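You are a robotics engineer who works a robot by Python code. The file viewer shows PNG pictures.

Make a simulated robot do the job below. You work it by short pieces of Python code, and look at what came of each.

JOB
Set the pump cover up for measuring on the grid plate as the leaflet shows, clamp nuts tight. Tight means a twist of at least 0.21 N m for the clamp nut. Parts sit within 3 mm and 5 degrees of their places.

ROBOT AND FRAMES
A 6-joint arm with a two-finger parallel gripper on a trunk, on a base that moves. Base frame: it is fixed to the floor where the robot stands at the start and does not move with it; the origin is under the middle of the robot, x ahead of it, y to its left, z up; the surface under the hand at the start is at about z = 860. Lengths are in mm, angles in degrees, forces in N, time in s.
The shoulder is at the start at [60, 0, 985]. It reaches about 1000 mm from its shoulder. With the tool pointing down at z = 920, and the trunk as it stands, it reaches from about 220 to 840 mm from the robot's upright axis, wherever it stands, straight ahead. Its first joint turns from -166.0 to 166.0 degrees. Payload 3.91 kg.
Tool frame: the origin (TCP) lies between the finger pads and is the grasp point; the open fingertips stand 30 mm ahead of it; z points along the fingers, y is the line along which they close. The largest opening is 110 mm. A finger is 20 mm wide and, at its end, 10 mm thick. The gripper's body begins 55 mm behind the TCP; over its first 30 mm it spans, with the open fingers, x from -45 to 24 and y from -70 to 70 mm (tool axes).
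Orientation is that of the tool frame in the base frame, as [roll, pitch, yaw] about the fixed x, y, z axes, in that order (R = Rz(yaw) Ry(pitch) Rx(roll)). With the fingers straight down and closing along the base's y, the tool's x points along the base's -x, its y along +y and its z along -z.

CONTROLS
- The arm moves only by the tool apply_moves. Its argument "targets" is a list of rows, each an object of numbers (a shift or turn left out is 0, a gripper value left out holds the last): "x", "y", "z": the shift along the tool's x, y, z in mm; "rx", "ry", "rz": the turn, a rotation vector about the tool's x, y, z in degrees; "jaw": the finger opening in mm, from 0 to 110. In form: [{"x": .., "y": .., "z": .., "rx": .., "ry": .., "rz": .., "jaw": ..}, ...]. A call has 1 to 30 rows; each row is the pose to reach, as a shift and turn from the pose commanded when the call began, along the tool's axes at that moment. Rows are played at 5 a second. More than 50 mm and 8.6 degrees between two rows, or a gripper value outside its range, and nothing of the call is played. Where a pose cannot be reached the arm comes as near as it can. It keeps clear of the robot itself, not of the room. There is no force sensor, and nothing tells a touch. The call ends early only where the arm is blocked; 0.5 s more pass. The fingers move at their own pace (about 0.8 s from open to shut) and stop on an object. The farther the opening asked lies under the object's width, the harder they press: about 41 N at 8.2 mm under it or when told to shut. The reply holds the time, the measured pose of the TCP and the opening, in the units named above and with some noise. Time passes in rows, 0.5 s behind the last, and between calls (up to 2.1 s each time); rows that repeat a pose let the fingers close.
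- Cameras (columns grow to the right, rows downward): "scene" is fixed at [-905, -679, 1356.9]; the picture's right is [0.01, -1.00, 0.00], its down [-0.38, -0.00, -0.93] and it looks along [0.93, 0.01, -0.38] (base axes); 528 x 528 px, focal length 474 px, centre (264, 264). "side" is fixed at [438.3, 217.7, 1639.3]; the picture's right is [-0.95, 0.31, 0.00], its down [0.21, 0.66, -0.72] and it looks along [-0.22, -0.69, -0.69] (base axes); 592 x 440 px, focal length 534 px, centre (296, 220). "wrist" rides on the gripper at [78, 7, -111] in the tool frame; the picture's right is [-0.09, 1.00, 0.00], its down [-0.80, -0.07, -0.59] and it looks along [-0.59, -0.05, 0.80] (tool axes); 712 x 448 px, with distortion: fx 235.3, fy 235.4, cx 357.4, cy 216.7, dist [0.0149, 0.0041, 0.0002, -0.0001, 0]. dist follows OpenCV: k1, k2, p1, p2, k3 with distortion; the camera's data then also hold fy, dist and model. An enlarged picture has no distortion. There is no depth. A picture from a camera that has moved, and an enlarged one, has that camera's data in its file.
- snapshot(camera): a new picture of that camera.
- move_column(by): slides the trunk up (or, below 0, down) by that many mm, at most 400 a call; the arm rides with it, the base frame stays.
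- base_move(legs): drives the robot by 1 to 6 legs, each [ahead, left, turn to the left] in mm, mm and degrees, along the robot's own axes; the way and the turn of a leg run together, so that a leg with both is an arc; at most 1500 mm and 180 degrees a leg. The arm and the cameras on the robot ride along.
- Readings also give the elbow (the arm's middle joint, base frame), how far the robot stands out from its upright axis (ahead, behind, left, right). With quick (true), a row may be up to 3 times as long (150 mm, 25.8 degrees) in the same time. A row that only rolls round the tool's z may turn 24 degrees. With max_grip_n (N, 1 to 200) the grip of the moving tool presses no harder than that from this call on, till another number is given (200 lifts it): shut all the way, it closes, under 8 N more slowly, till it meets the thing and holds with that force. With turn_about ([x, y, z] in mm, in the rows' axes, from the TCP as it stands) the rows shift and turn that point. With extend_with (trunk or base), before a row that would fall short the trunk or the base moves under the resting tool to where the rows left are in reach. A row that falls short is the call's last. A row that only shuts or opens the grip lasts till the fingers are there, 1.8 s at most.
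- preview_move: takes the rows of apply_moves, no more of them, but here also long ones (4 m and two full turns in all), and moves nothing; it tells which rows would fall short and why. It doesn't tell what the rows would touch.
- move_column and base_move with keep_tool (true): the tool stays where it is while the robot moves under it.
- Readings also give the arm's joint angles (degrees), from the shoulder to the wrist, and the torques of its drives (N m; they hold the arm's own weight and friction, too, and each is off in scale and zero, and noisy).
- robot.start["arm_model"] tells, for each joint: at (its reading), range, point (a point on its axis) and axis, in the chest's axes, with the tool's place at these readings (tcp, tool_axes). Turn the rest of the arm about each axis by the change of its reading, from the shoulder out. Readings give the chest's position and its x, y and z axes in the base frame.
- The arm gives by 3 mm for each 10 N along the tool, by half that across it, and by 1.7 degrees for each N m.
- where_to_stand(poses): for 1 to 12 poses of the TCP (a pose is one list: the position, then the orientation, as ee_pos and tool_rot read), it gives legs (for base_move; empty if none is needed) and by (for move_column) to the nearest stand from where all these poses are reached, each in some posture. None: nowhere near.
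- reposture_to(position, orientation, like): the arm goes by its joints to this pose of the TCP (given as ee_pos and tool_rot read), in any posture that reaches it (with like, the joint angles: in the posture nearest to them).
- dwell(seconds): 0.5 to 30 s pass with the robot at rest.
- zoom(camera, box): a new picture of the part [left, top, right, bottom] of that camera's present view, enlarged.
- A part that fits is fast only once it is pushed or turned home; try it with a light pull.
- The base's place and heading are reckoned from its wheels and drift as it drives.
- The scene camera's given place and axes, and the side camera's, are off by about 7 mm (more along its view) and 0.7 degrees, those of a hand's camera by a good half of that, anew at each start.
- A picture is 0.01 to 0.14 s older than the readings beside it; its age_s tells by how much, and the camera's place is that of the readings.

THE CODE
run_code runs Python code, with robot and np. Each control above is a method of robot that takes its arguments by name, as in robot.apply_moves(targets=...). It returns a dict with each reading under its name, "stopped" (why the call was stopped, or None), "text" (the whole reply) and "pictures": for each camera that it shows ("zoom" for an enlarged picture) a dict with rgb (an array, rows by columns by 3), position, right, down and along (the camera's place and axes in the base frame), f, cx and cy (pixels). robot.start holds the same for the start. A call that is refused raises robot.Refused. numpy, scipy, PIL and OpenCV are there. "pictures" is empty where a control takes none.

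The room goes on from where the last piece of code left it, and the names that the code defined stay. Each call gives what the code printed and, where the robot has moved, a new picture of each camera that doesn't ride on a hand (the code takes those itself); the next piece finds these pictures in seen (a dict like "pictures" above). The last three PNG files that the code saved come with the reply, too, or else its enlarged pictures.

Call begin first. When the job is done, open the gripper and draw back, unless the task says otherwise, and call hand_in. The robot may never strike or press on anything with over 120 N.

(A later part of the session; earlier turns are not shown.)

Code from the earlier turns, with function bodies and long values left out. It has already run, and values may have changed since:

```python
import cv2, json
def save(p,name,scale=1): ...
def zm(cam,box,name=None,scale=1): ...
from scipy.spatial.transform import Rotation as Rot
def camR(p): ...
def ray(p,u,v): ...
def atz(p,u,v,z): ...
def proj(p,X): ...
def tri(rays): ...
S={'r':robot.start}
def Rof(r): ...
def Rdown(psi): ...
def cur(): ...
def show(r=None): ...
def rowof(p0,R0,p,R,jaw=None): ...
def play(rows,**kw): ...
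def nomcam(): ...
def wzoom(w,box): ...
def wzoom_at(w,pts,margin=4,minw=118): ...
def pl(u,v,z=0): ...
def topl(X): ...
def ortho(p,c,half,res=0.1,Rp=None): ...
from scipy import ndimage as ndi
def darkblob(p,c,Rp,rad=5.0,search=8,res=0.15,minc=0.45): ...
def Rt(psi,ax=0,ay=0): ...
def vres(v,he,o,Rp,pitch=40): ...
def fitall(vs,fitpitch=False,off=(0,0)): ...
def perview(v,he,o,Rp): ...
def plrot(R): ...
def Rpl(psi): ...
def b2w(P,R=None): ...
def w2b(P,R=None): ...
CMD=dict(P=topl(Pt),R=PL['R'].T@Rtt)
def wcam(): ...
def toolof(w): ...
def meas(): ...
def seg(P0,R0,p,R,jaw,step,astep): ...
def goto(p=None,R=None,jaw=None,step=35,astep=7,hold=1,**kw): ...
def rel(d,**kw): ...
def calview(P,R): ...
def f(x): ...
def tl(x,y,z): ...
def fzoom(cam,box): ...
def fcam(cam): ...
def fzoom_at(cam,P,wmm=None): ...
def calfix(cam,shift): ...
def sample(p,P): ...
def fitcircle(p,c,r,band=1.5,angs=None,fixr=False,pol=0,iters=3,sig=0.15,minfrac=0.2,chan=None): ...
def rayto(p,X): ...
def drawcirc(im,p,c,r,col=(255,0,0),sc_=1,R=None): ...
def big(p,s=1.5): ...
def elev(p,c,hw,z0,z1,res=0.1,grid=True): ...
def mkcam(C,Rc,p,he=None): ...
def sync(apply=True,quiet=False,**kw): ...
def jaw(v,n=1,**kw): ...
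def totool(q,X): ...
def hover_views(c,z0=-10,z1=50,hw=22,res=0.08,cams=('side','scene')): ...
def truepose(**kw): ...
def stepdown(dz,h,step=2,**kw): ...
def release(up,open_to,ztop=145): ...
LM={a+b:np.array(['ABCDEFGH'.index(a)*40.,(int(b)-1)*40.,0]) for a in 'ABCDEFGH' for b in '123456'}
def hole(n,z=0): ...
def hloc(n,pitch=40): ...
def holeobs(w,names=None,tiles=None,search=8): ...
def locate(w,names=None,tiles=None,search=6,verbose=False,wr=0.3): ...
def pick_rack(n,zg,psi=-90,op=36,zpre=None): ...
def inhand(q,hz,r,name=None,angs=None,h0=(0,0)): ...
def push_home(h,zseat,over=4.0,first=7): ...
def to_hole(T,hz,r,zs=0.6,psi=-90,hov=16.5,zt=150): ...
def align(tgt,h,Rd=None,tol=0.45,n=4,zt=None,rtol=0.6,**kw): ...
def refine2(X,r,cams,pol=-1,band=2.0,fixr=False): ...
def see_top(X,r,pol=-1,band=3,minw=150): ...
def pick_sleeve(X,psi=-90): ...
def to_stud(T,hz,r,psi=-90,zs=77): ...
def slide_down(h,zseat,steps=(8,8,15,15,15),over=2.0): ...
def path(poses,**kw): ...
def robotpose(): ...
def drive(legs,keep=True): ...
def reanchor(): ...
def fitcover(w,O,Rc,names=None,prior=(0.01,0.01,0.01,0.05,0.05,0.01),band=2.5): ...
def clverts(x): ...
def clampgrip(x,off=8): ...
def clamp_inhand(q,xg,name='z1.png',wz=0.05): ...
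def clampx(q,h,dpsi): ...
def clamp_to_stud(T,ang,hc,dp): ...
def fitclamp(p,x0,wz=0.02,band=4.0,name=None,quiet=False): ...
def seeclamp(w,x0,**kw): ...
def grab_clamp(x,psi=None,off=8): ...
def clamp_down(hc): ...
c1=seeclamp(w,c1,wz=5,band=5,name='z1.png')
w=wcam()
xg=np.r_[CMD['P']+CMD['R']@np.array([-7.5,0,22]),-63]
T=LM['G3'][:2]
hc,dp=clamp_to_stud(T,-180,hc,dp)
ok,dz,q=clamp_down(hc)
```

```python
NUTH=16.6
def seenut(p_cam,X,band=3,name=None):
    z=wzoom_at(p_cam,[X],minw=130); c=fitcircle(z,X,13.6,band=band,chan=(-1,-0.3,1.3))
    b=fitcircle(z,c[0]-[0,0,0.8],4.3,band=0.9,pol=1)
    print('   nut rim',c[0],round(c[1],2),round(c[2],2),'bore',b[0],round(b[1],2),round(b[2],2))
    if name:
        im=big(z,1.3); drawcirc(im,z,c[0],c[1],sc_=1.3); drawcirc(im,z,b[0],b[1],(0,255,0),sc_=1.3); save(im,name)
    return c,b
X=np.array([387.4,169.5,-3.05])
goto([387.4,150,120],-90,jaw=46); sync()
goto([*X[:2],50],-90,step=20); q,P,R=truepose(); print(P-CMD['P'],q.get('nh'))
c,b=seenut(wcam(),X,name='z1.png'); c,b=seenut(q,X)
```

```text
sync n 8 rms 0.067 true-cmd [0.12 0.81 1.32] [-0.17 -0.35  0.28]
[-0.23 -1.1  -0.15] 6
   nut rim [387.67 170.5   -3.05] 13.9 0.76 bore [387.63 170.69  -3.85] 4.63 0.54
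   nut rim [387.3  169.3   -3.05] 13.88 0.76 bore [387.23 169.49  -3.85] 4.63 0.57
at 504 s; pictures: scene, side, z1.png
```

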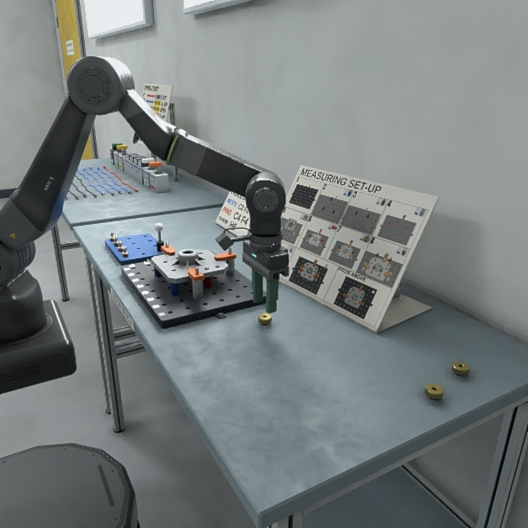

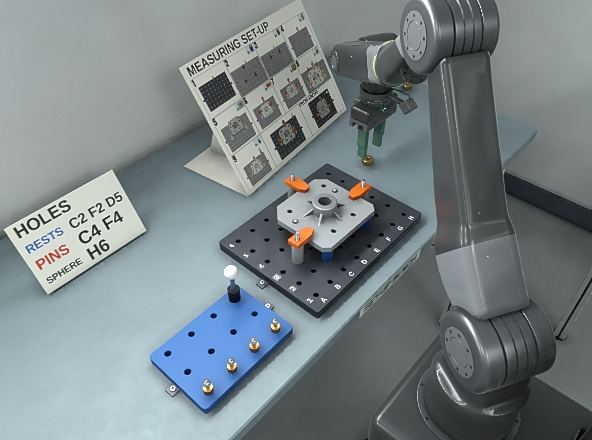

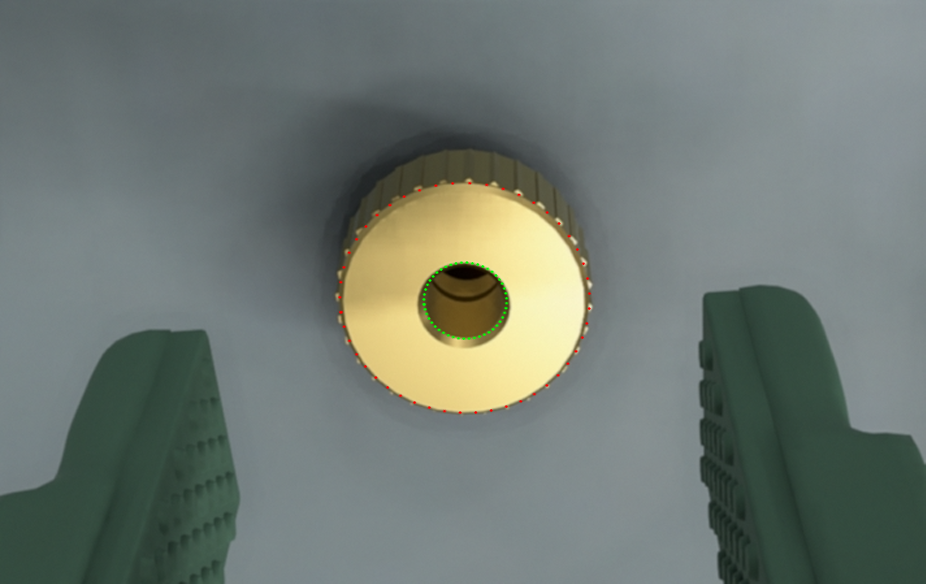

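```python
def grab_nut(X,psi=-90):
    X=np.array(X,float)
    goto([*X[:2],32],psi,step=10); c,b=seenut(wcam(),X-[0,0,0.5]); assert c[2]>0.4 and abs(c[1]-13.9)<0.5
    goto([*c[0][:2],X[2]+17.3],psi,step=6)
    jaw(0,max_grip_n=35); jaw(0); print('open',S['r']['opening'])
    rel([0,0,10],step=4,hold=0); goto([*CMD['P'][:2],150],step=30,hold=0)
def nut_inhand(q,hz=17.3,name='z1.png',h0=(0,0)):
    P,R=toolof(q); c,b=seenut(q,P+R@np.array([h0[0],h0[1],hz+0.5]),name=name,band=2.5); h=R.T@(c[0]-P); h[2]=hz; print('   in hand',h); return h
def psi_for_j7(j7):
    return plrot(CMD['R'])[0]+S['r']['joint angles'][6]-j7
def spin(dpsi,h=(0,0,0),dz=0,astep=8,hold=1,jawv=None,**kw):
    """turn about the upright through held point h by dpsi (negative: clockwise from above)"""
    P0,R0=CMD['P'].copy(),CMD['R'].copy(); h=np.array(h,float); c=P0+R0@h; n=int(np.ceil(abs(dpsi)/astep)); ps=[]
    for k in range(1,n+1):
        R=R0@Rot.from_euler('z',-dpsi*k/n,degrees=True).as_matrix(); ps.append((c+[0,0,dz*k/n]-R@h,R,jawv))
    ps+=[ps[-1]]*hold
    for i in range(0,len(ps),30): r=path(ps[i:i+30],**kw)
    return r
def nut_to_stud(T):
    goto([*T,150],-90); sync()
    spin(S['r']['joint angles'][6]+160); psi=plrot(CMD['R'])[0]; sync()
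    goto([*T,125],psi,step=15); goto([*T,17.3+NUTH+76.5],psi,step=6)
    q,P,R=truepose(); h=nut_inhand(q)
    q=align(T,h,Rdown(psi),rtol=0.45)
    save(np.hstack(hover_views(T,50,110,hw=28,res=0.09)),'z2.png'); show(); return h
grab_nut([387.3,169.5,-3.05])
T=LM['G3'][:2]; h=nut_to_stud(T)
```

```text
nut rim [388.06 170.66  -3.55] 13.97 0.78 bore [388.21 171.53  -4.35] 5.21 0.91
open 26.5
sync n 14 rms 0.088 true-cmd [-0.9  -1.68 -1.25] [ 0.04  0.2  -0.23]
sync n 15 rms 0.066 true-cmd [0.22 1.43 0.68] [-0.02 -0.12 -0.27]
   nut rim [239.81  79.06  92.84] 13.88 0.68 bore [239.57  78.95  92.04] 4.61 0.6
   in hand [-0.1  -0.06 17.3 ]
  align err [0.19 0.93 0.  ] [-0.02 -0.09  0.01] n 13 z 93.34
  align err [ 0.51 -0.23  0.  ] [-0.01 -0.09  0.01] n 13 z 93.31
  align err [ 0.45 -0.19  0.  ] [-0.03 -0.1   0.01] n 13 z 93.36
  align err [-0.56 -0.08  0.  ] [-0.03 -0.1   0.02] n 12 z 92.99
  align err [-0.3  -0.12  0.  ] [-0.01 -0.09  0.01] n 13 z 92.92
t 520.5 pos [61.7, -526.4, 990.9] rot [-179.9, 0.1, -99.3] open 26.5 q [19.6, 22.8, 0.0, 93.5, 0.1, 63.6, -160.0] tq [0.61, -13.44, 0.11, -11.89, -1.03, -0.03, -0.04] stop None
at 521 s; pictures: scene, side, z1.png, z2.png
```

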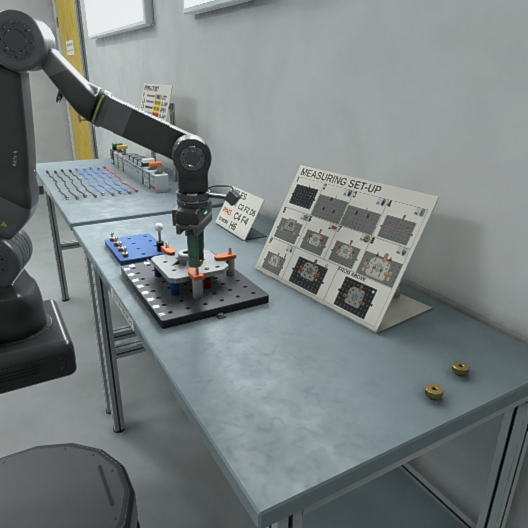

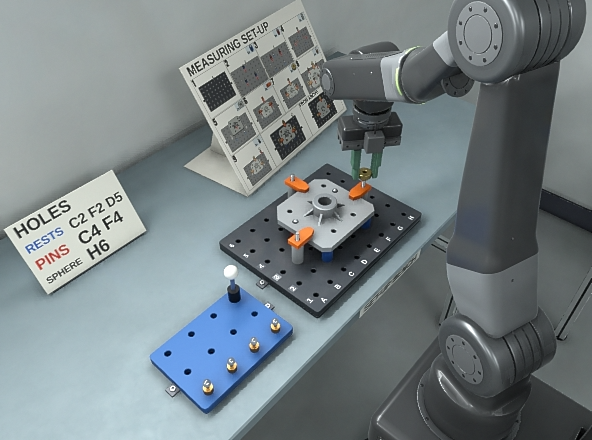

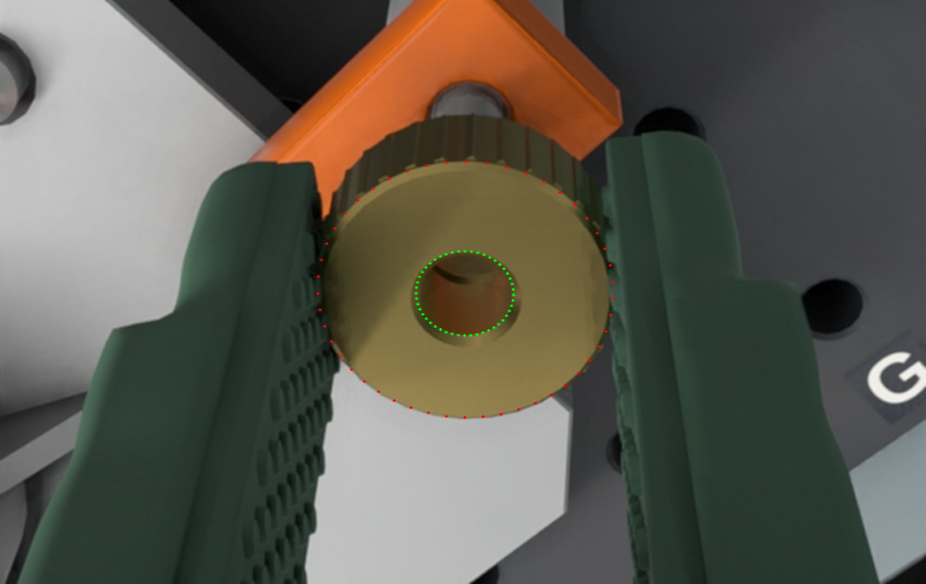

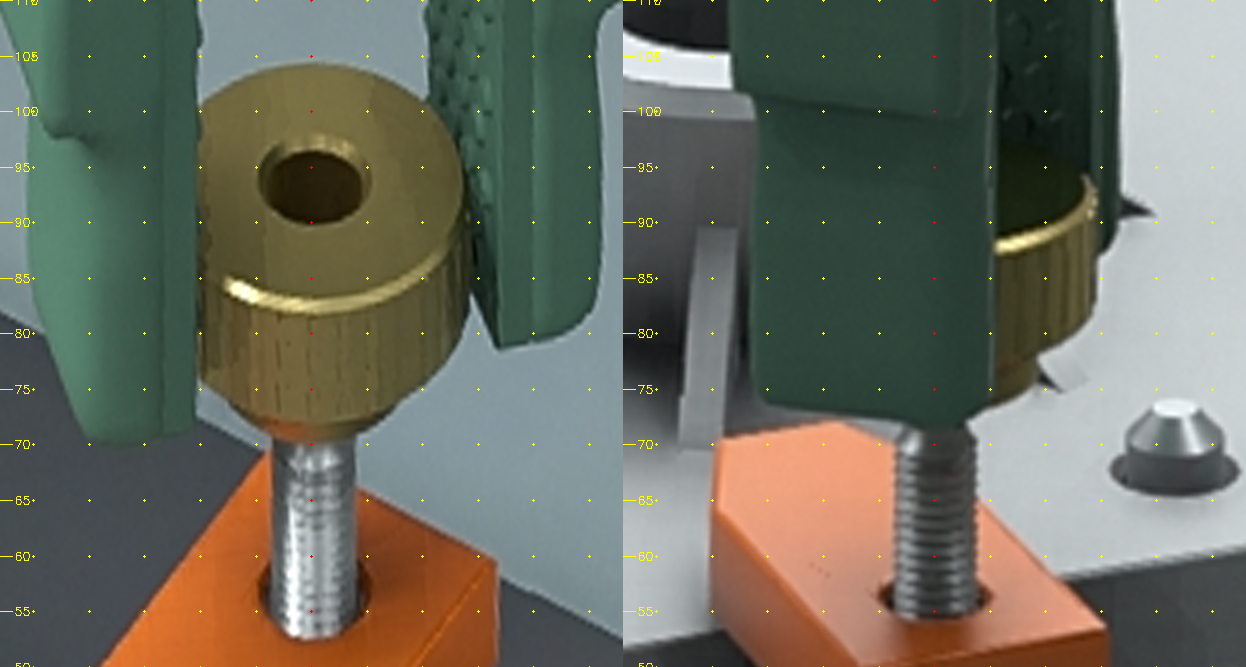

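```python
for i in range(12):
    q,d=stepdown(3 if i<2 else 2,h,step=1.5)
    if d[2]>1.8: break
save(np.hstack(hover_views(T,45,100,hw=28,res=0.09)),'z2.png'); nut_inhand(q)
```

```text
down: held pt [240.4   79.89  90.8 ] true-cmd [ 0.34 -0.15  0.62] tq -13.58 -11.2 n 12
  down: held pt [240.06  80.54  87.34] true-cmd [0.01 0.52 0.16] tq -14.03 -10.83 n 12
  down: held pt [239.89  80.25  85.52] true-cmd [-0.17  0.23  0.34] tq -13.19 -11.0 n 12
  down: held pt [239.87  79.82  83.35] true-cmd [-0.18 -0.2   0.16] tq -13.79 -11.07 n 12
  down: held pt [240.11  79.85  81.23] true-cmd [ 0.05 -0.18  0.05] tq -13.27 -11.12 n 12
  down: held pt [240.15  79.73  79.47] true-cmd [ 0.09 -0.3   0.29] tq -13.04 -10.89 n 12
  down: held pt [240.01  79.88  78.05] true-cmd [-0.03 -0.14  0.86] tq -12.43 -12.48 n 12
  down: held pt [239.99  79.86  78.05] true-cmd [-0.07 -0.18  2.86] tq -10.84 -8.14 n 12
   nut rim [240.14  79.98  77.55] 13.9 0.54 bore [239.76  79.97  76.75] 4.59 0.69
   in hand [ 0.09 -0.03 17.3 ]
at 526 s; pictures: scene, side, z2.png, z1.png
```

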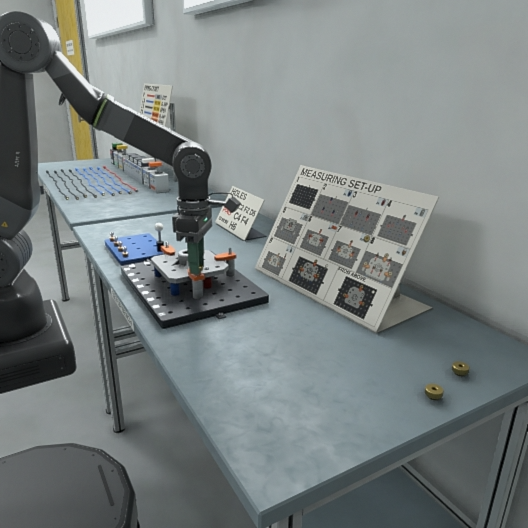

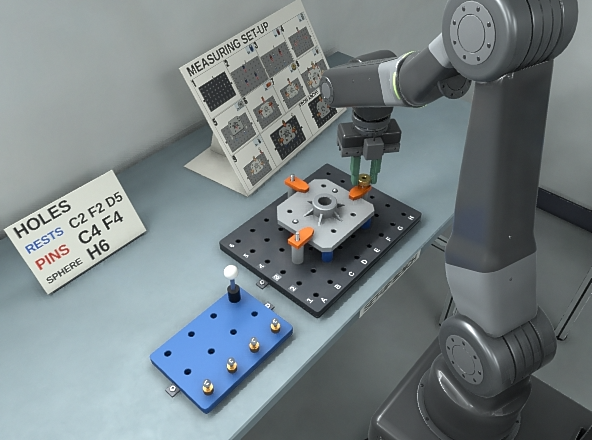

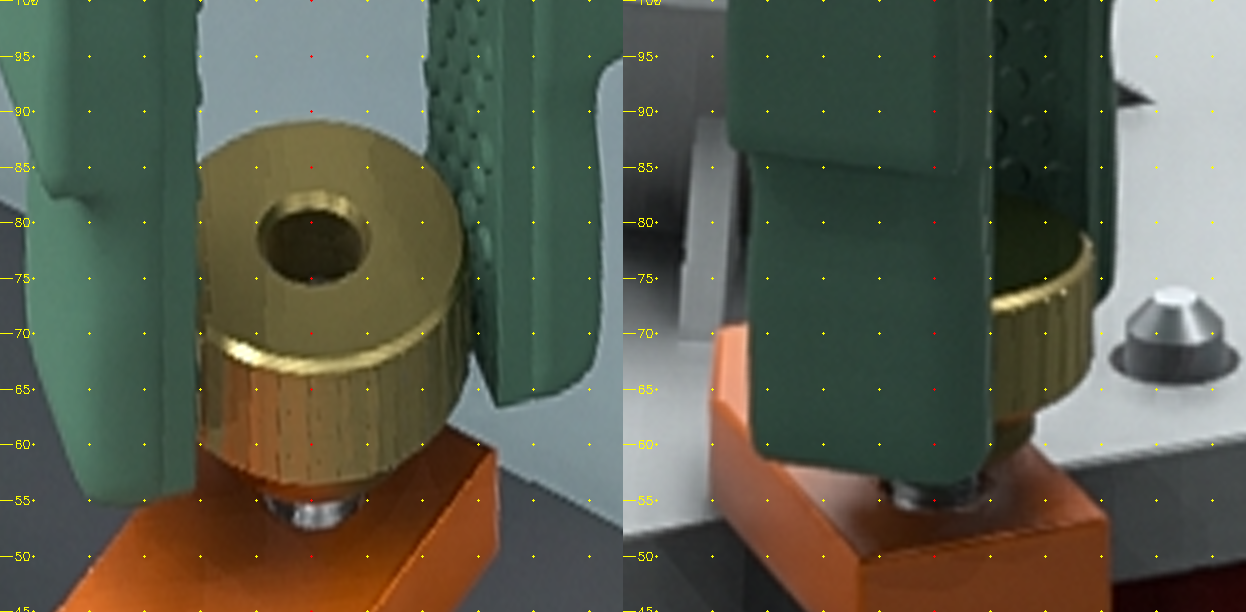

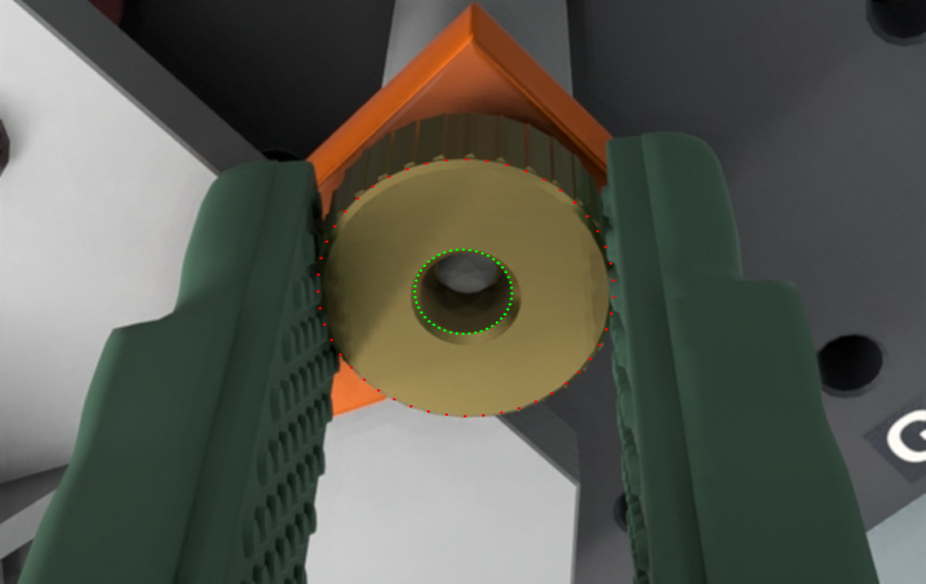

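```python
def state(h,tag=''):
    q,P,R=truepose(); X=P+R@np.array(h); lag=(plrot(R)[0]-plrot(CMD['R'])[0]+180)%360-180
    tq=S['r']['joint torques']
    print(tag,'j7',S['r']['joint angles'][6],'nut',X,'true-cmd',P-CMD['P'],'lag %.2f'%lag,'tq7',tq[6],'n',q.get('nh'),'open',S['r']['opening']); return q,X,P-CMD['P'],lag
rel([0,0,0.8])
for i in range(4):
    spin(-80,h,dz=0); q,X,d,lag=state(h)
save(np.hstack(hover_views(T,45,100,hw=28,res=0.09)),'z2.png')
```

```text
j7 -80.2 nut [239.89  80.29  77.88] true-cmd [-0.27  0.26  1.89] lag 1.33 tq7 -0.14 n 12 open 26.5
 j7 -0.2 nut [240.39  80.33  77.63] true-cmd [0.25 0.35 1.65] lag 1.21 tq7 0.02 n 8 open 26.5
 j7 79.9 nut [240.33  79.78  77.32] true-cmd [ 0.22 -0.21  1.34] lag 0.74 tq7 -0.03 n 9 open 26.5
 j7 159.8 nut [240.11  79.57  76.97] true-cmd [-0.01 -0.51  0.99] lag 0.16 tq7 -0.05 n 10 open 26.5
at 536 s; pictures: scene, side, z2.png
```

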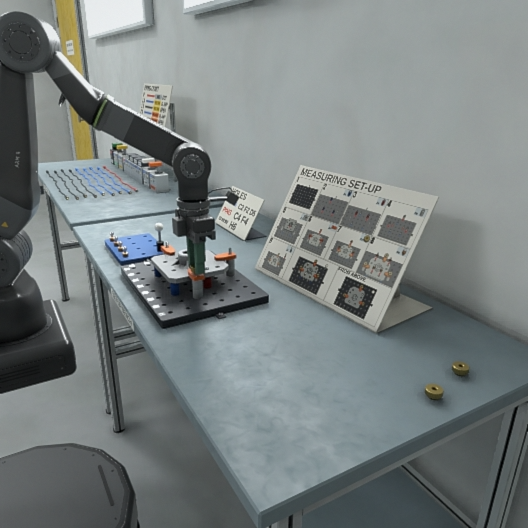

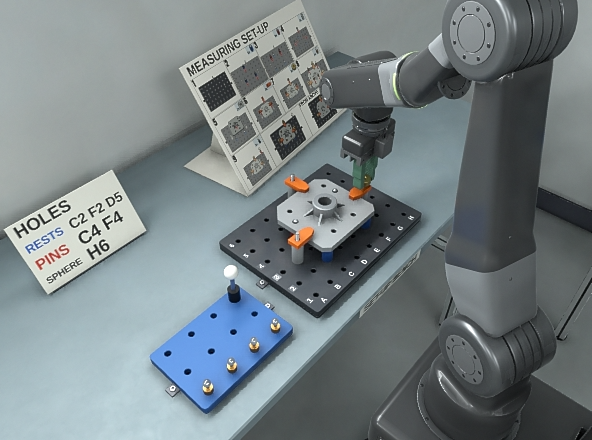

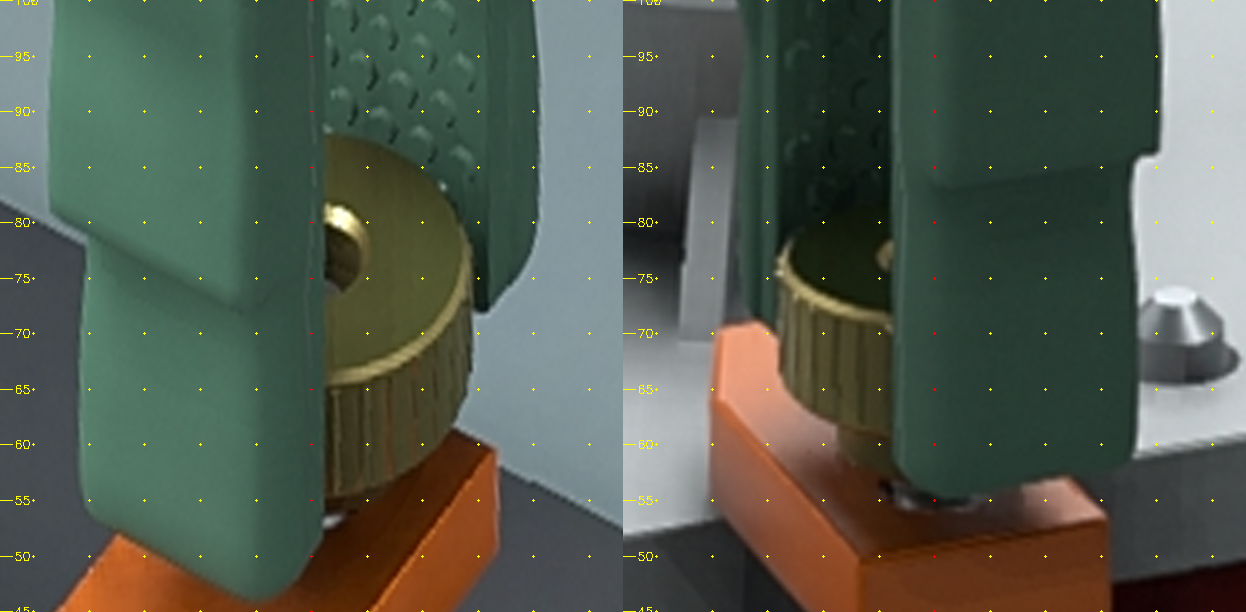

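```python
def tq7(n=6):
    v=[]
    for i in range(n):
        r=robot.dwell(seconds=0.5); S['r']=r; v.append(r['joint torques'][6])
    return float(np.mean(v))
def regrip(T,ztop,j7=-160,grip=35):
    P,R=CMD['P'],CMD['R']
    goto([P[0],P[1],ztop+17.3],hold=0); jaw(37); jaw(37)
    spin(S['r']['joint angles'][6]-j7,(0,0,0),astep=20,hold=1)
    psi=plrot(CMD['R'])[0]
    q=align(T,(0,0,17.3),Rdown(psi),tol=0.5,n=2,zt=ztop,rtol=2.0)
    jaw(0,max_grip_n=grip); jaw(0)
    q,P,R=truepose(); return np.array([0,0,17.3])
log=[]
def stroke(h,n=4,da=80):
    for i in range(n):
        spin(-da,h,dz=-1.25*da/360); q,X,d,lag=state(h); log.append((S['r']['joint angles'][6],lag))
    return X
X=np.array([240,80,76.97])
for k in range(2):
    h=regrip(T,X[2]); q,X,d,lag=state(h,'start'); rel([0,0,-0.4],hold=0); X=stroke(h)
save(np.hstack(hover_views(T,45,100,hw=28,res=0.09)),'z2.png')
```

```text
align err [-0.2  -0.43 -0.38] [ 0.08 -0.22 -0.39] n 12 z 77.35
start j7 -160.3 nut [240.12  79.91  76.81] true-cmd [-0.11 -0.62 -0.55] lag -0.03 tq7 -0.1 n 12 open 26.5
 j7 -79.9 nut [239.96  80.24  76.66] true-cmd [-0.36 -0.2  -0.02] lag 0.39 tq7 0.08 n 13 open 26.5
 j7 0.0 nut [240.38  80.24  76.32] true-cmd [ 0.13 -0.18 -0.07] lag 0.46 tq7 -0.02 n 8 open 26.5
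 j7 80.3 nut [240.3   79.8   76.04] true-cmd [-0.01 -0.64 -0.08] lag 0.29 tq7 -0.15 n 9 open 26.5
 j7 160.1 nut [240.2   79.7   75.79] true-cmd [-0.1  -0.77 -0.05] lag 0.30 tq7 0.04 n 9 open 26.5
  align err [-0.72 -0.57  0.8 ] [ 0.07 -0.2   0.08] n 12 z 74.99
  align err [ 0.64  0.23 -0.4 ] [ 0.09 -0.2  -0.01] n 12 z 76.19
  align err [ 0.13  0.57 -0.55] [ 0.07 -0.2   0.01] n 12 z 76.34
start j7 -160.4 nut [239.73  79.43  76.38] true-cmd [-0.25 -0.46  0.4 ] lag 0.00 tq7 -0.08 n 12 open 26.6
 j7 -79.6 nut [239.4   80.53  76.2 ] true-cmd [-0.71  0.68  0.9 ] lag 0.25 tq7 -0.1 n 13 open 26.6
 j7 0.2 nut [240.51  80.81  75.95] true-cmd [0.47 0.95 0.93] lag 0.56 tq7 -0.12 n 8 open 26.6
 j7 80.2 nut [240.83  79.7   75.58] true-cmd [ 0.72 -0.17  0.84] lag 0.52 tq7 0.1 n 9 open 26.6
 j7 159.9 nut [240.16  79.18  75.35] true-cmd [ 0.12 -0.64  0.89] lag 0.51 tq7 -0.03 n 10 open 26.6
at 570 s; pictures: scene, side, z2.png
```

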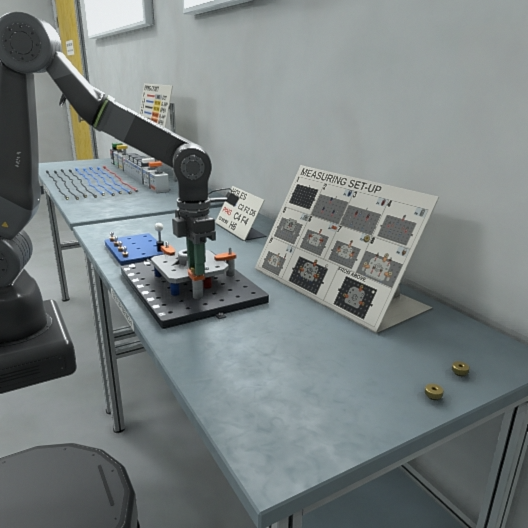

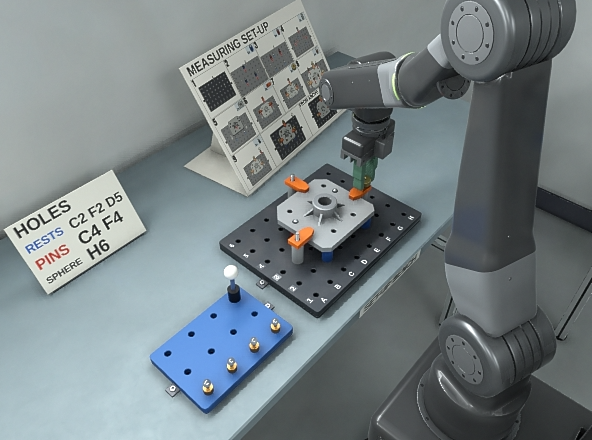

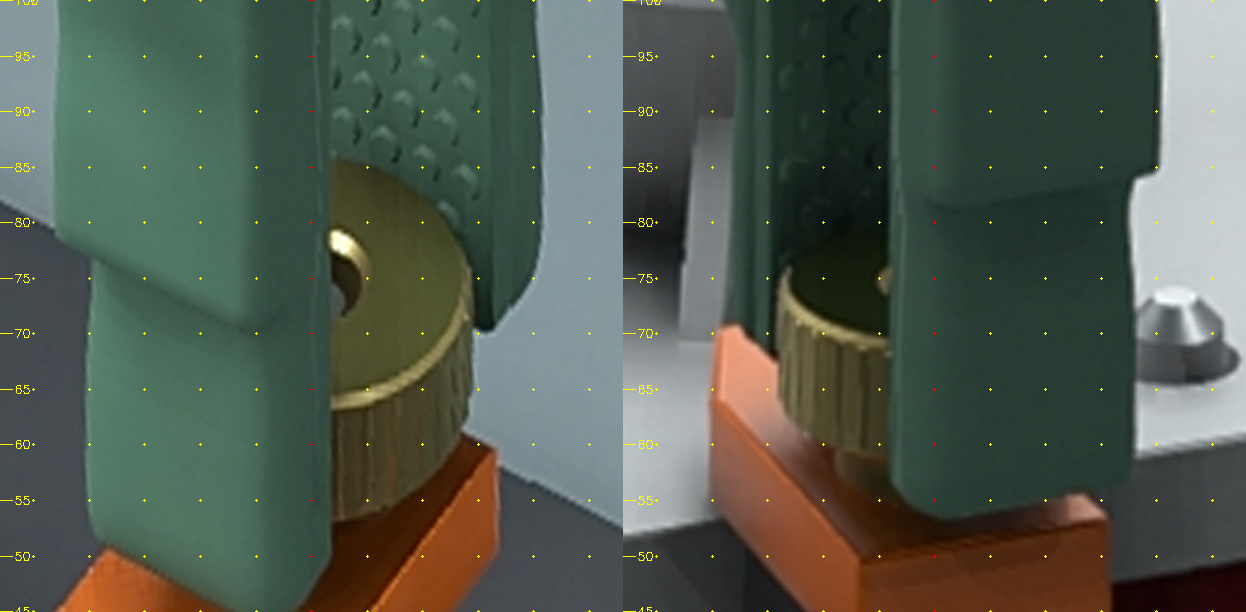

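```python
def creep(h,da=16,jmax=162,tql=0.3,lagl=1.3):
    while S['r']['joint angles'][6]+da<jmax+1:
        spin(-da,h,dz=-1.25*da/360); q,P,R=truepose(); lag=(plrot(R)[0]-plrot(CMD['R'])[0]+180)%360-180; t=S['r']['joint torques'][6]
        print('(%.0f z%.2f lag%.2f tq%.2f)'%(S['r']['joint angles'][6],(P+R@h)[2],lag,t),end=' ')
        if abs(t)>tql-0.08 or lag>lagl:
            t=tq7(5); print('\n  mean tq',t)
            if abs(t)>tql-0.12 or lag>lagl: return True
    print(); return False
h=regrip(T,74.7); q,X,d,lag=state(h,'start'); print('free tq',tq7())
bit=creep(h); print(bit)
save(np.hstack(hover_views(T,45,100,hw=28,res=0.09)),'z2.png')
```

```text
align err [-0.33  0.26  0.48] [ 0.06  0.12 -0.05] n 12 z 74.22
start j7 -160.0 nut [239.94  79.71  74.87] true-cmd [-0.38 -0.04  0.65] lag -0.08 tq7 -0.21 n 12 open 26.7
free tq -0.06833333333333334
(-144 z74.84 lag0.57 tq-0.08) (-128 z74.85 lag0.42 tq-0.04) (-112 z74.78 lag0.40 tq-0.10) (-96 z74.73 lag0.53 tq-0.12) (-80 z74.72 lag0.61 tq-0.03) (-64 z74.69 lag0.42 tq-0.04) (-48 z74.57 lag0.56 tq-0.01) (-32 z74.46 lag0.36 tq-0.07) (-16 z74.44 lag0.20 tq-0.07) (0 z74.44 lag0.53 tq-0.07) (16 z74.72 lag0.28 tq-0.03) (32 z74.48 lag0.18 tq0.02) (48 z74.30 lag0.31 tq-0.11) (64 z74.34 lag0.38 tq0.04) (80 z74.10 lag-0.08 tq-0.03) (96 z74.15 lag0.75 tq-0.05) (112 z73.91 lag0.51 tq-0.10) (128 z73.92 lag0.35 tq0.00) (144 z73.96 lag0.67 tq0.02) (160 z73.81 lag0.50 tq-0.09) 
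False
at 594 s; pictures: scene, side, z2.png
```

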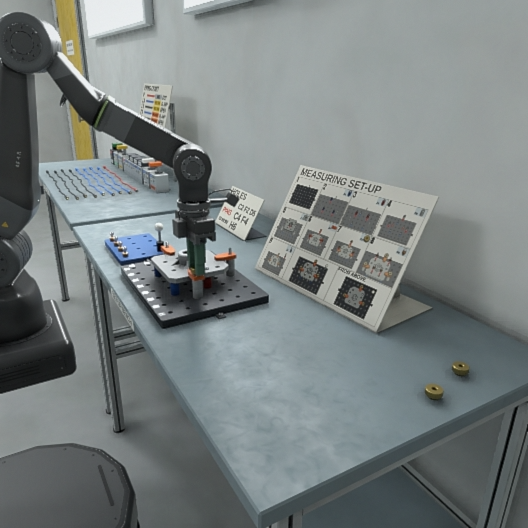

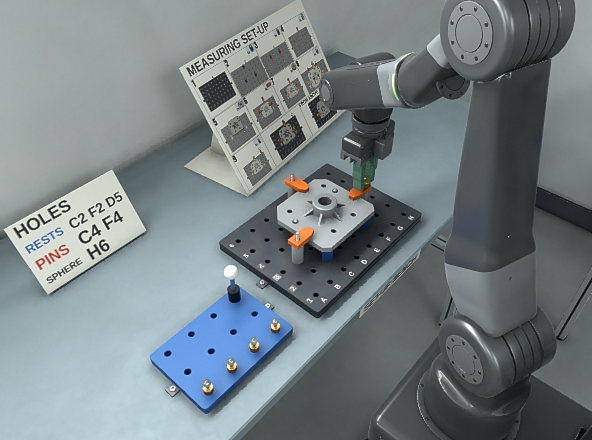

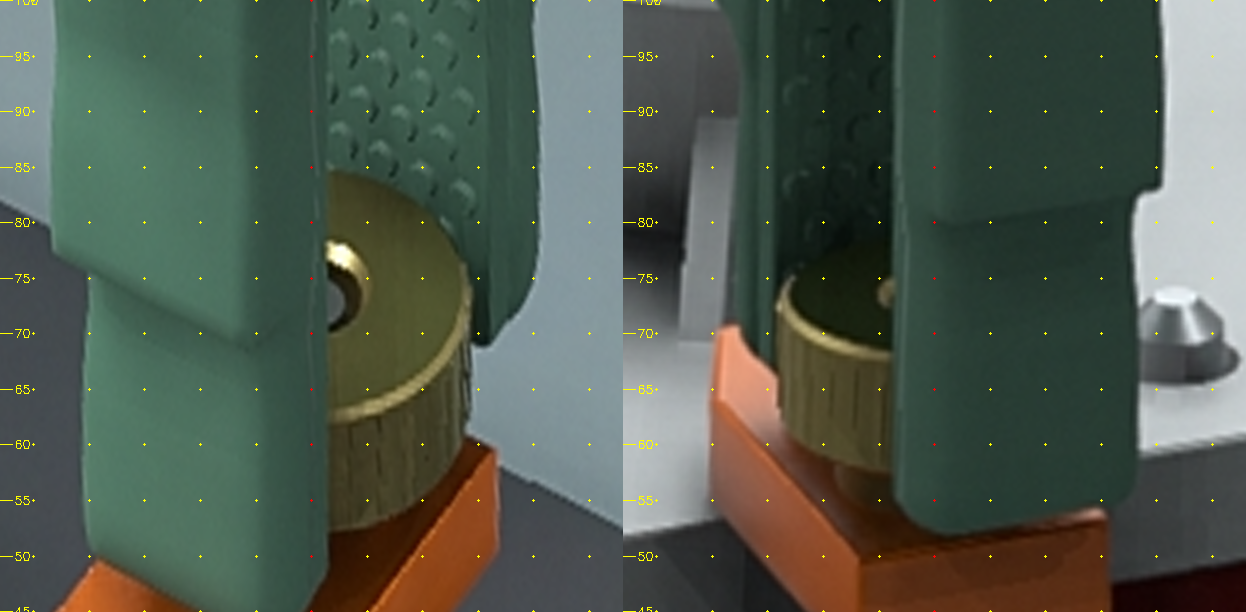

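```python
h=regrip(T,73.6); q,X,d,lag=state(h,'start')
bit=creep(h,da=8); print(bit)
save(np.hstack(hover_views(T,45,100,hw=28,res=0.09)),'z2.png'); save(wzoom_at(wcam(),[[*T,70]],minw=150),'z1.png',1.3)
```

```text
align err [-0.29  0.3   0.33] [-0.05 -0.03  0.07] n 12 z 73.27
start j7 -160.4 nut [239.81  79.53  73.38] true-cmd [-0.46 -0.14  0.12] lag 0.07 tq7 0.06 n 12 open 26.8
(-152 z73.39 lag0.25 tq0.02) (-144 z73.38 lag0.82 tq-0.14) (-136 z73.35 lag0.76 tq-0.14) (-128 z73.36 lag0.21 tq-0.15) (-120 z73.30 lag0.15 tq0.03) (-112 z73.30 lag0.60 tq-0.12) (-104 z73.28 lag0.66 tq0.11) (-96 z73.28 lag0.69 tq0.04) (-88 z73.25 lag0.57 tq0.01) (-80 z73.22 lag0.55 tq0.02) (-72 z73.18 lag0.65 tq-0.18) (-64 z73.22 lag0.64 tq-0.13) (-56 z73.19 lag0.56 tq-0.16) (-48 z73.15 lag0.64 tq-0.04) (-40 z73.02 lag0.63 tq0.10) (-32 z73.05 lag0.76 tq0.18) (-24 z73.02 lag0.73 tq0.00) (-16 z73.03 lag0.42 tq0.10) (-8 z73.08 lag0.37 tq0.11) (-0 z73.05 lag0.45 tq0.23) 
  mean tq -0.06000000000000001
(8 z73.01 lag0.41 tq0.11) (15 z73.38 lag0.51 tq0.16) (24 z73.19 lag0.88 tq0.23) 
  mean tq 0.072
(31 z73.24 lag0.76 tq0.04) (40 z73.06 lag0.37 tq0.21) (47 z73.08 lag0.96 tq0.36) 
  mean tq 0.076
(56 z73.08 lag0.82 tq0.24) 
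  mean tq 0.06399999999999999
(64 z73.08 lag0.97 tq0.25) 
  mean tq 0.096
(72 z72.93 lag0.63 tq0.04) (80 z72.96 lag1.08 tq0.30) 
  mean tq 0.054000000000000006
(87 z73.00 lag0.65 tq0.29) 
  mean tq 0.1
(96 z73.24 lag0.62 tq0.12) (104 z73.35 lag0.27 tq0.27) 
  mean tq 0.076
(111 z73.32 lag1.08 tq0.28) 
  mean tq 0.04
(119 z73.34 lag0.99 tq0.31) 
  mean tq 0.122
(128 z73.21 lag0.68 tq0.07) (135 z73.27 lag0.76 tq0.28) 
  mean tq 0.094
(144 z73.41 lag0.30 tq0.21) (152 z73.11 lag0.79 tq0.02) (160 z73.13 lag0.51 tq0.22) 
  mean tq 0.04

False
at 653 s; pictures: scene, side, z2.png, z1.png
```

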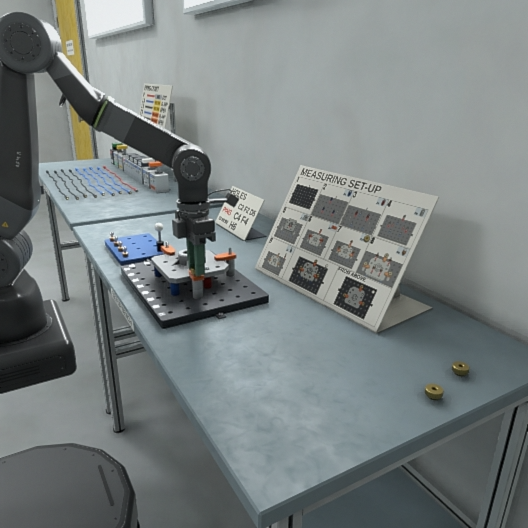

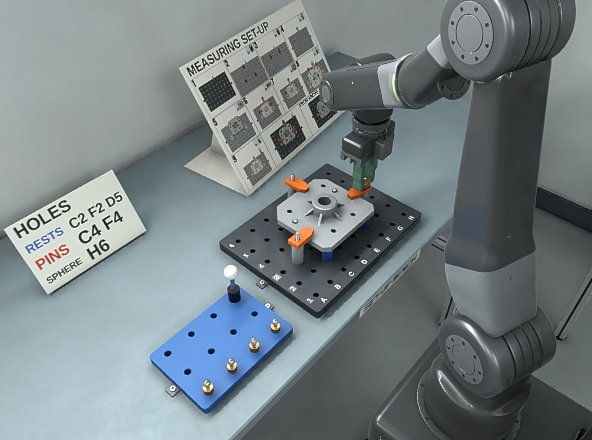

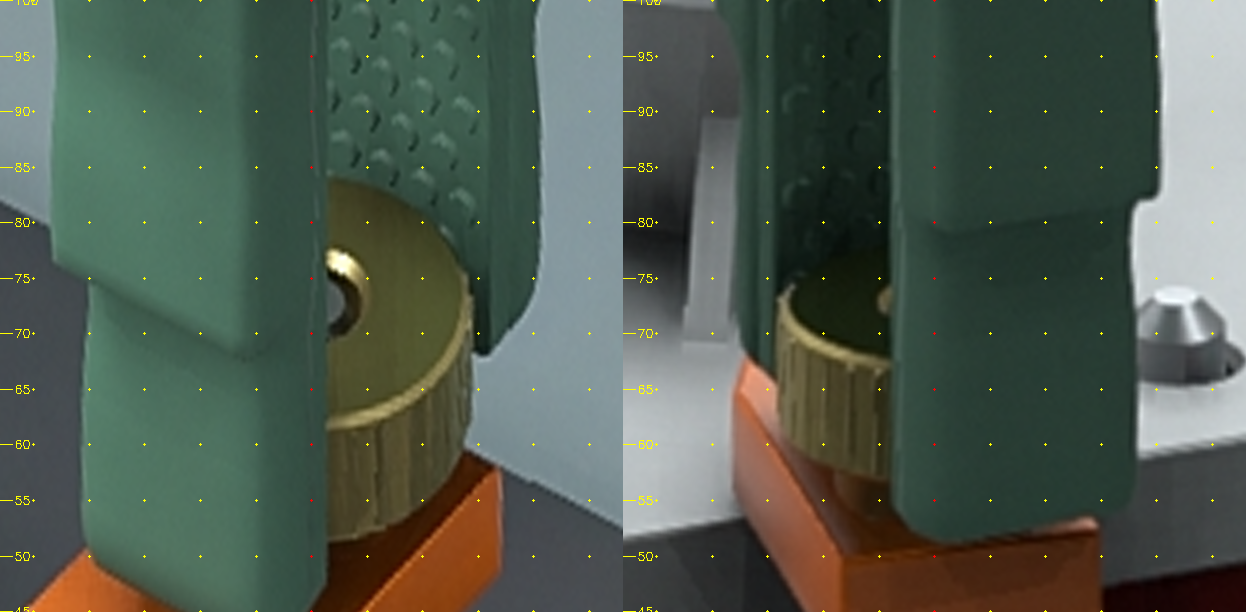

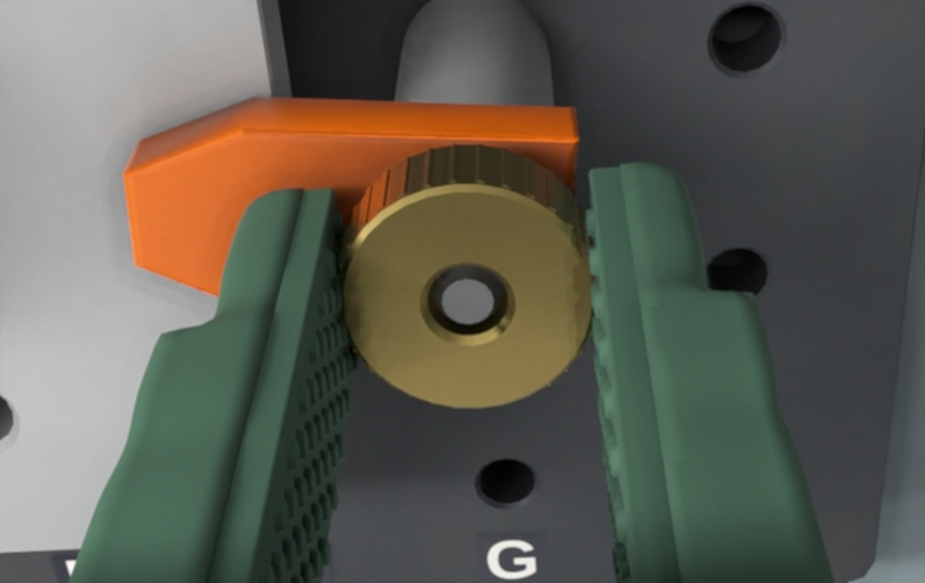

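```python
goto([*CMD['P'][:2],73.1+17.3],hold=0); jaw(40); jaw(40); rel([0,0,30],step=10,hold=0)
spin(90,astep=15)
goto([215,80,140],-180,jaw=70); q=sync()
def topview(q,c,z,half=45,res=0.1):
    zz=wzoom_at(q,[[c[0]+a,c[1]+b,z] for a in(-half,half) for b in(-half,half)],margin=0); im,_,_=ortho(zz,[c[0],c[1],z],half,res); return im.copy()
im=topview(q,[225,80],56.3); cv2.line(im,(0,450),(900,450),(0,255,0),1); save(im,'o.png')
x=seeclamp(q,[240.5,80,55.1,-188],wz=2,band=3,name='z1.png')
O,Rc=fitcover(q,np.array([140,120,45.3]),np.eye(3),['bA','bB','bC','bD'],prior=(0.01,0.01,0.3,0.5,0.5,0.01)); print(O,Rot.from_matrix(Rc).as_rotvec(degrees=True))
save(np.hstack(hover_views(T,25,85,hw=45,res=0.125)),'z2.png')
```

```text
sync n 8 rms 0.071 true-cmd [ 0.68 -1.11  1.09] [0.02 0.18 0.14]
   clamp [ 241.07   79.17   55.14 -186.37] n 77 inl 0.35
   cover fit [('bB', 5.05), ('bD', 5.04)] [ 0.06  0.18  0.22  0.   -0.07  0.01] rms 0.025
[140.06 120.18  45.52] [ 0.   -0.07  0.01]
at 660 s; pictures: scene, side, o.png, z1.png, z2.png
```

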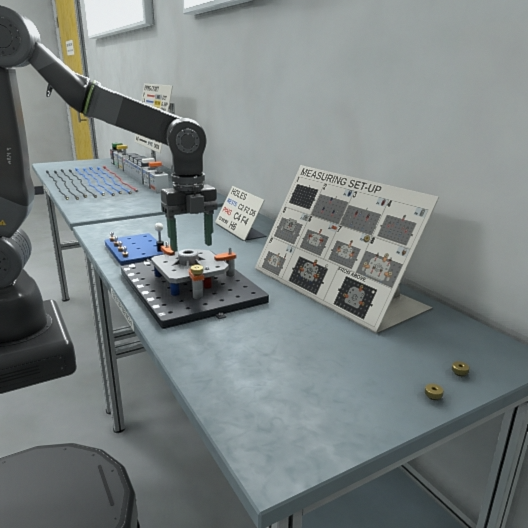

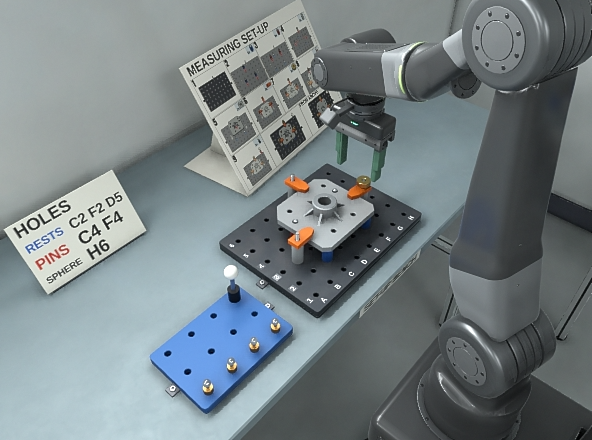

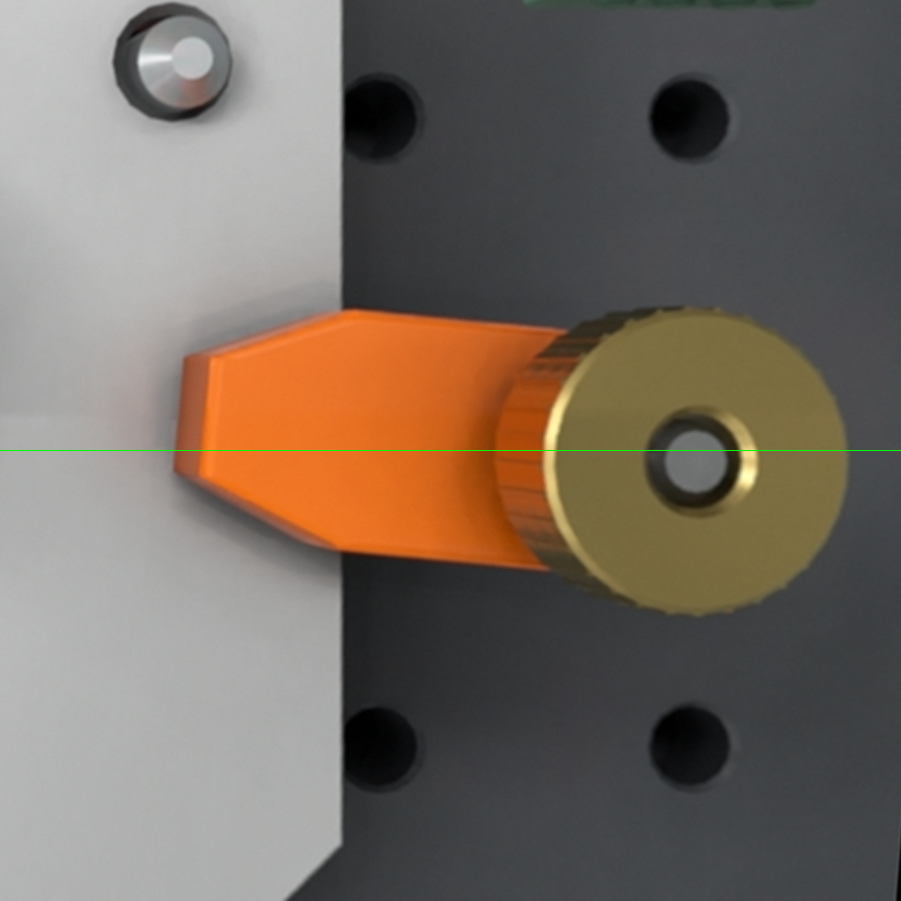

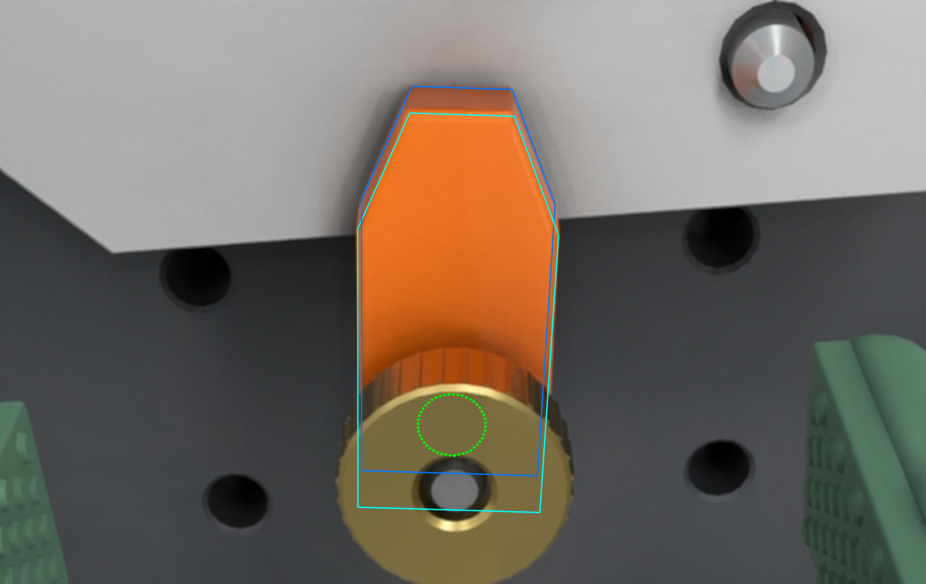

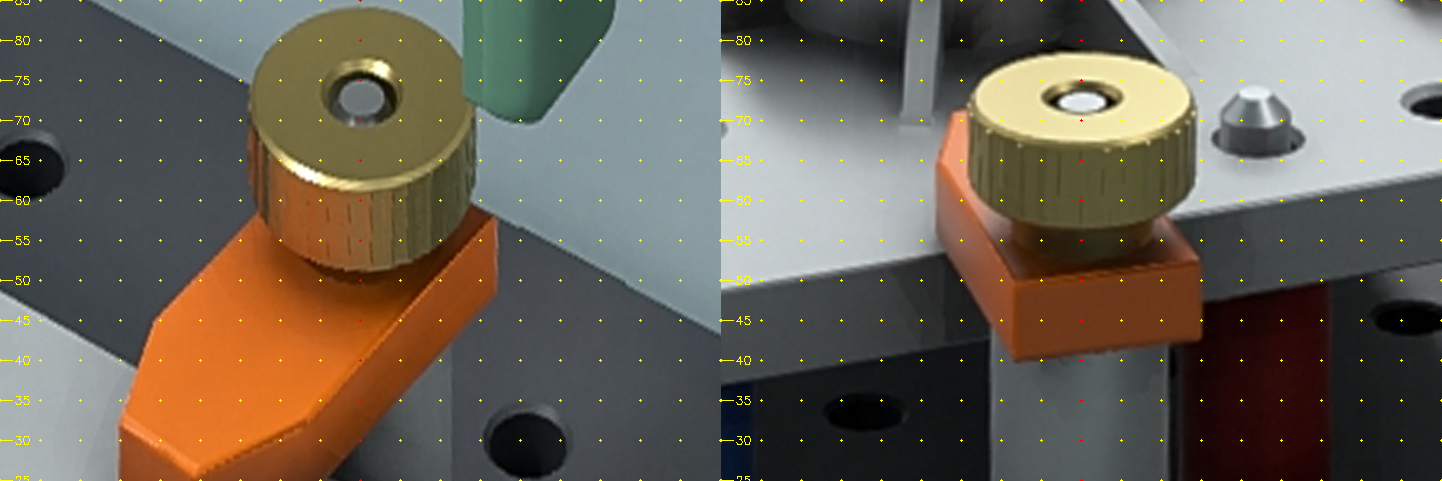

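```python
def knurl(w,c,psi,span=50,z0=-9,z1=-2.5):
    """unwrapped picture of the nut's rim, angles about direction psi"""
    z=wzoom_at(w,[c]); a=np.radians(psi+np.arange(-span,span,0.25)); zz=np.arange(z1,z0,-0.25)
    P=np.array(c)+np.stack([14.1*np.cos(a)[None,:]+0*zz[:,None],14.1*np.sin(a)[None,:]+0*zz[:,None],zz[:,None]+0*a[None,:]],-1)
    return np.nan_to_num(sample(z,P))
def kphase(I,N=32,span=50):
    g=I.mean(2).mean(0); g=(g-ndi.gaussian_filter1d(g,25))/ndi.gaussian_filter1d(g,25); a=np.radians(np.arange(-span,span,0.25))
    c=(g*np.hanning(len(g))*np.exp(-1j*N*a)).sum(); return -np.degrees(np.angle(c))/N,abs(c)
goto([240,80,125],-120,jaw=40); sync()
goto([240,80,73.1+17.3],-120,step=8)
q=align(T,(0,0,17.3),Rdown(-120),tol=0.5,n=2,zt=73.1,rtol=2.0)
jaw(0,max_grip_n=200); jaw(0); h=np.array([0,0,17.3]); print('open',S['r']['opening'],'tq',tq7(8))
w=wcam(); hn=nut_inhand(w)
def kn():
    w=wcam(); return knurl(w,CMD['P']+CMD['R']@hn,plrot(CMD['R'])[0])
I=kn(); print([(N,round(kphase(I,N)[1],1)) for N in(24,28,30,32,34,36,40)])
rows_=[I]
for i in range(14):
    spin(-2,h,hold=0); t=S['r']['joint torques'][6]; q,P,R=truepose(); I=kn(); rows_.append(I)
    print(i,'j7',S['r']['joint angles'][6],'true psi %.2f'%plrot(R)[0],'cmd %.2f'%plrot(CMD['R'])[0],'tq',t,'phase',np.round(kphase(I),2),'open',S['r']['opening'])
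save(cv2.resize(np.clip(np.vstack(rows_)*1.8,0,255).astype(np.uint8),None,fx=2.5,fy=2),'z2.png')
```

```text
sync n 10 rms 0.058 true-cmd [-0.68  0.68  0.31] [ 0.23 -0.08 -0.17]
  align err [-0.03  0.08 -0.55] [0.11 0.22 0.22] n 7 z 73.65
open 26.5 tq 0.0225
   nut rim [240.59  80.75  73.15] 13.97 0.58 bore [240.66  80.95  72.35] 4.6 0.6
   in hand [-0.99 -0.06 17.3 ]
[(24, np.float64(4.5)), (28, np.float64(8.9)), (30, np.float64(9.2)), (32, np.float64(7.7)), (34, np.float64(5.4)), (36, np.float64(3.5)), (40, np.float64(2.1))]
0 j7 12.4 true psi -120.98 cmd -122.22 tq 0.24 phase [-2.63  8.02] open 26.5
1 j7 14.7 true psi -123.44 cmd -124.22 tq 0.21 phase [-0.95  7.87] open 26.5
2 j7 16.5 true psi -124.88 cmd -126.22 tq 0.22 phase [0.04 8.27] open 26.5
3 j7 18.9 true psi -127.57 cmd -128.22 tq 0.36 phase [2.24 8.05] open 26.5
4 j7 20.5 true psi -129.02 cmd -130.22 tq 0.15 phase [3.45 8.22] open 26.8
5 j7 22.4 true psi -131.29 cmd -132.22 tq 0.15 phase [-5.51  8.07] open 26.5
6 j7 24.2 true psi -133.15 cmd -134.22 tq 0.19 phase [-4.18  7.72] open 26.5
7 j7 26.2 true psi -135.01 cmd -136.22 tq 0.17 phase [-2.45  7.92] open 26.7
8 j7 28.6 true psi -137.00 cmd -138.22 tq 0.4 phase [-1.24  7.89] open 26.7
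9 j7 30.2 true psi -138.87 cmd -140.22 tq 0.41 phase [-0.29  7.6 ] open 26.7
10 j7 32.2 true psi -140.88 cmd -142.22 tq 0.38 phase [0.44 7.32] open 26.7
11 j7 34.2 true psi -142.67 cmd -144.22 tq 0.54 phase [0.75 6.91] open 26.7
12 j7 36.1 true psi -144.36 cmd -146.22 tq 0.47 phase [1.03 6.8 ] open 26.7
13 j7 38.3 true psi -146.45 cmd -148.22 tq 0.45 phase [1.57 6.19] open 26.8
at 675 s; pictures: scene, side, z1.png, z2.png
```

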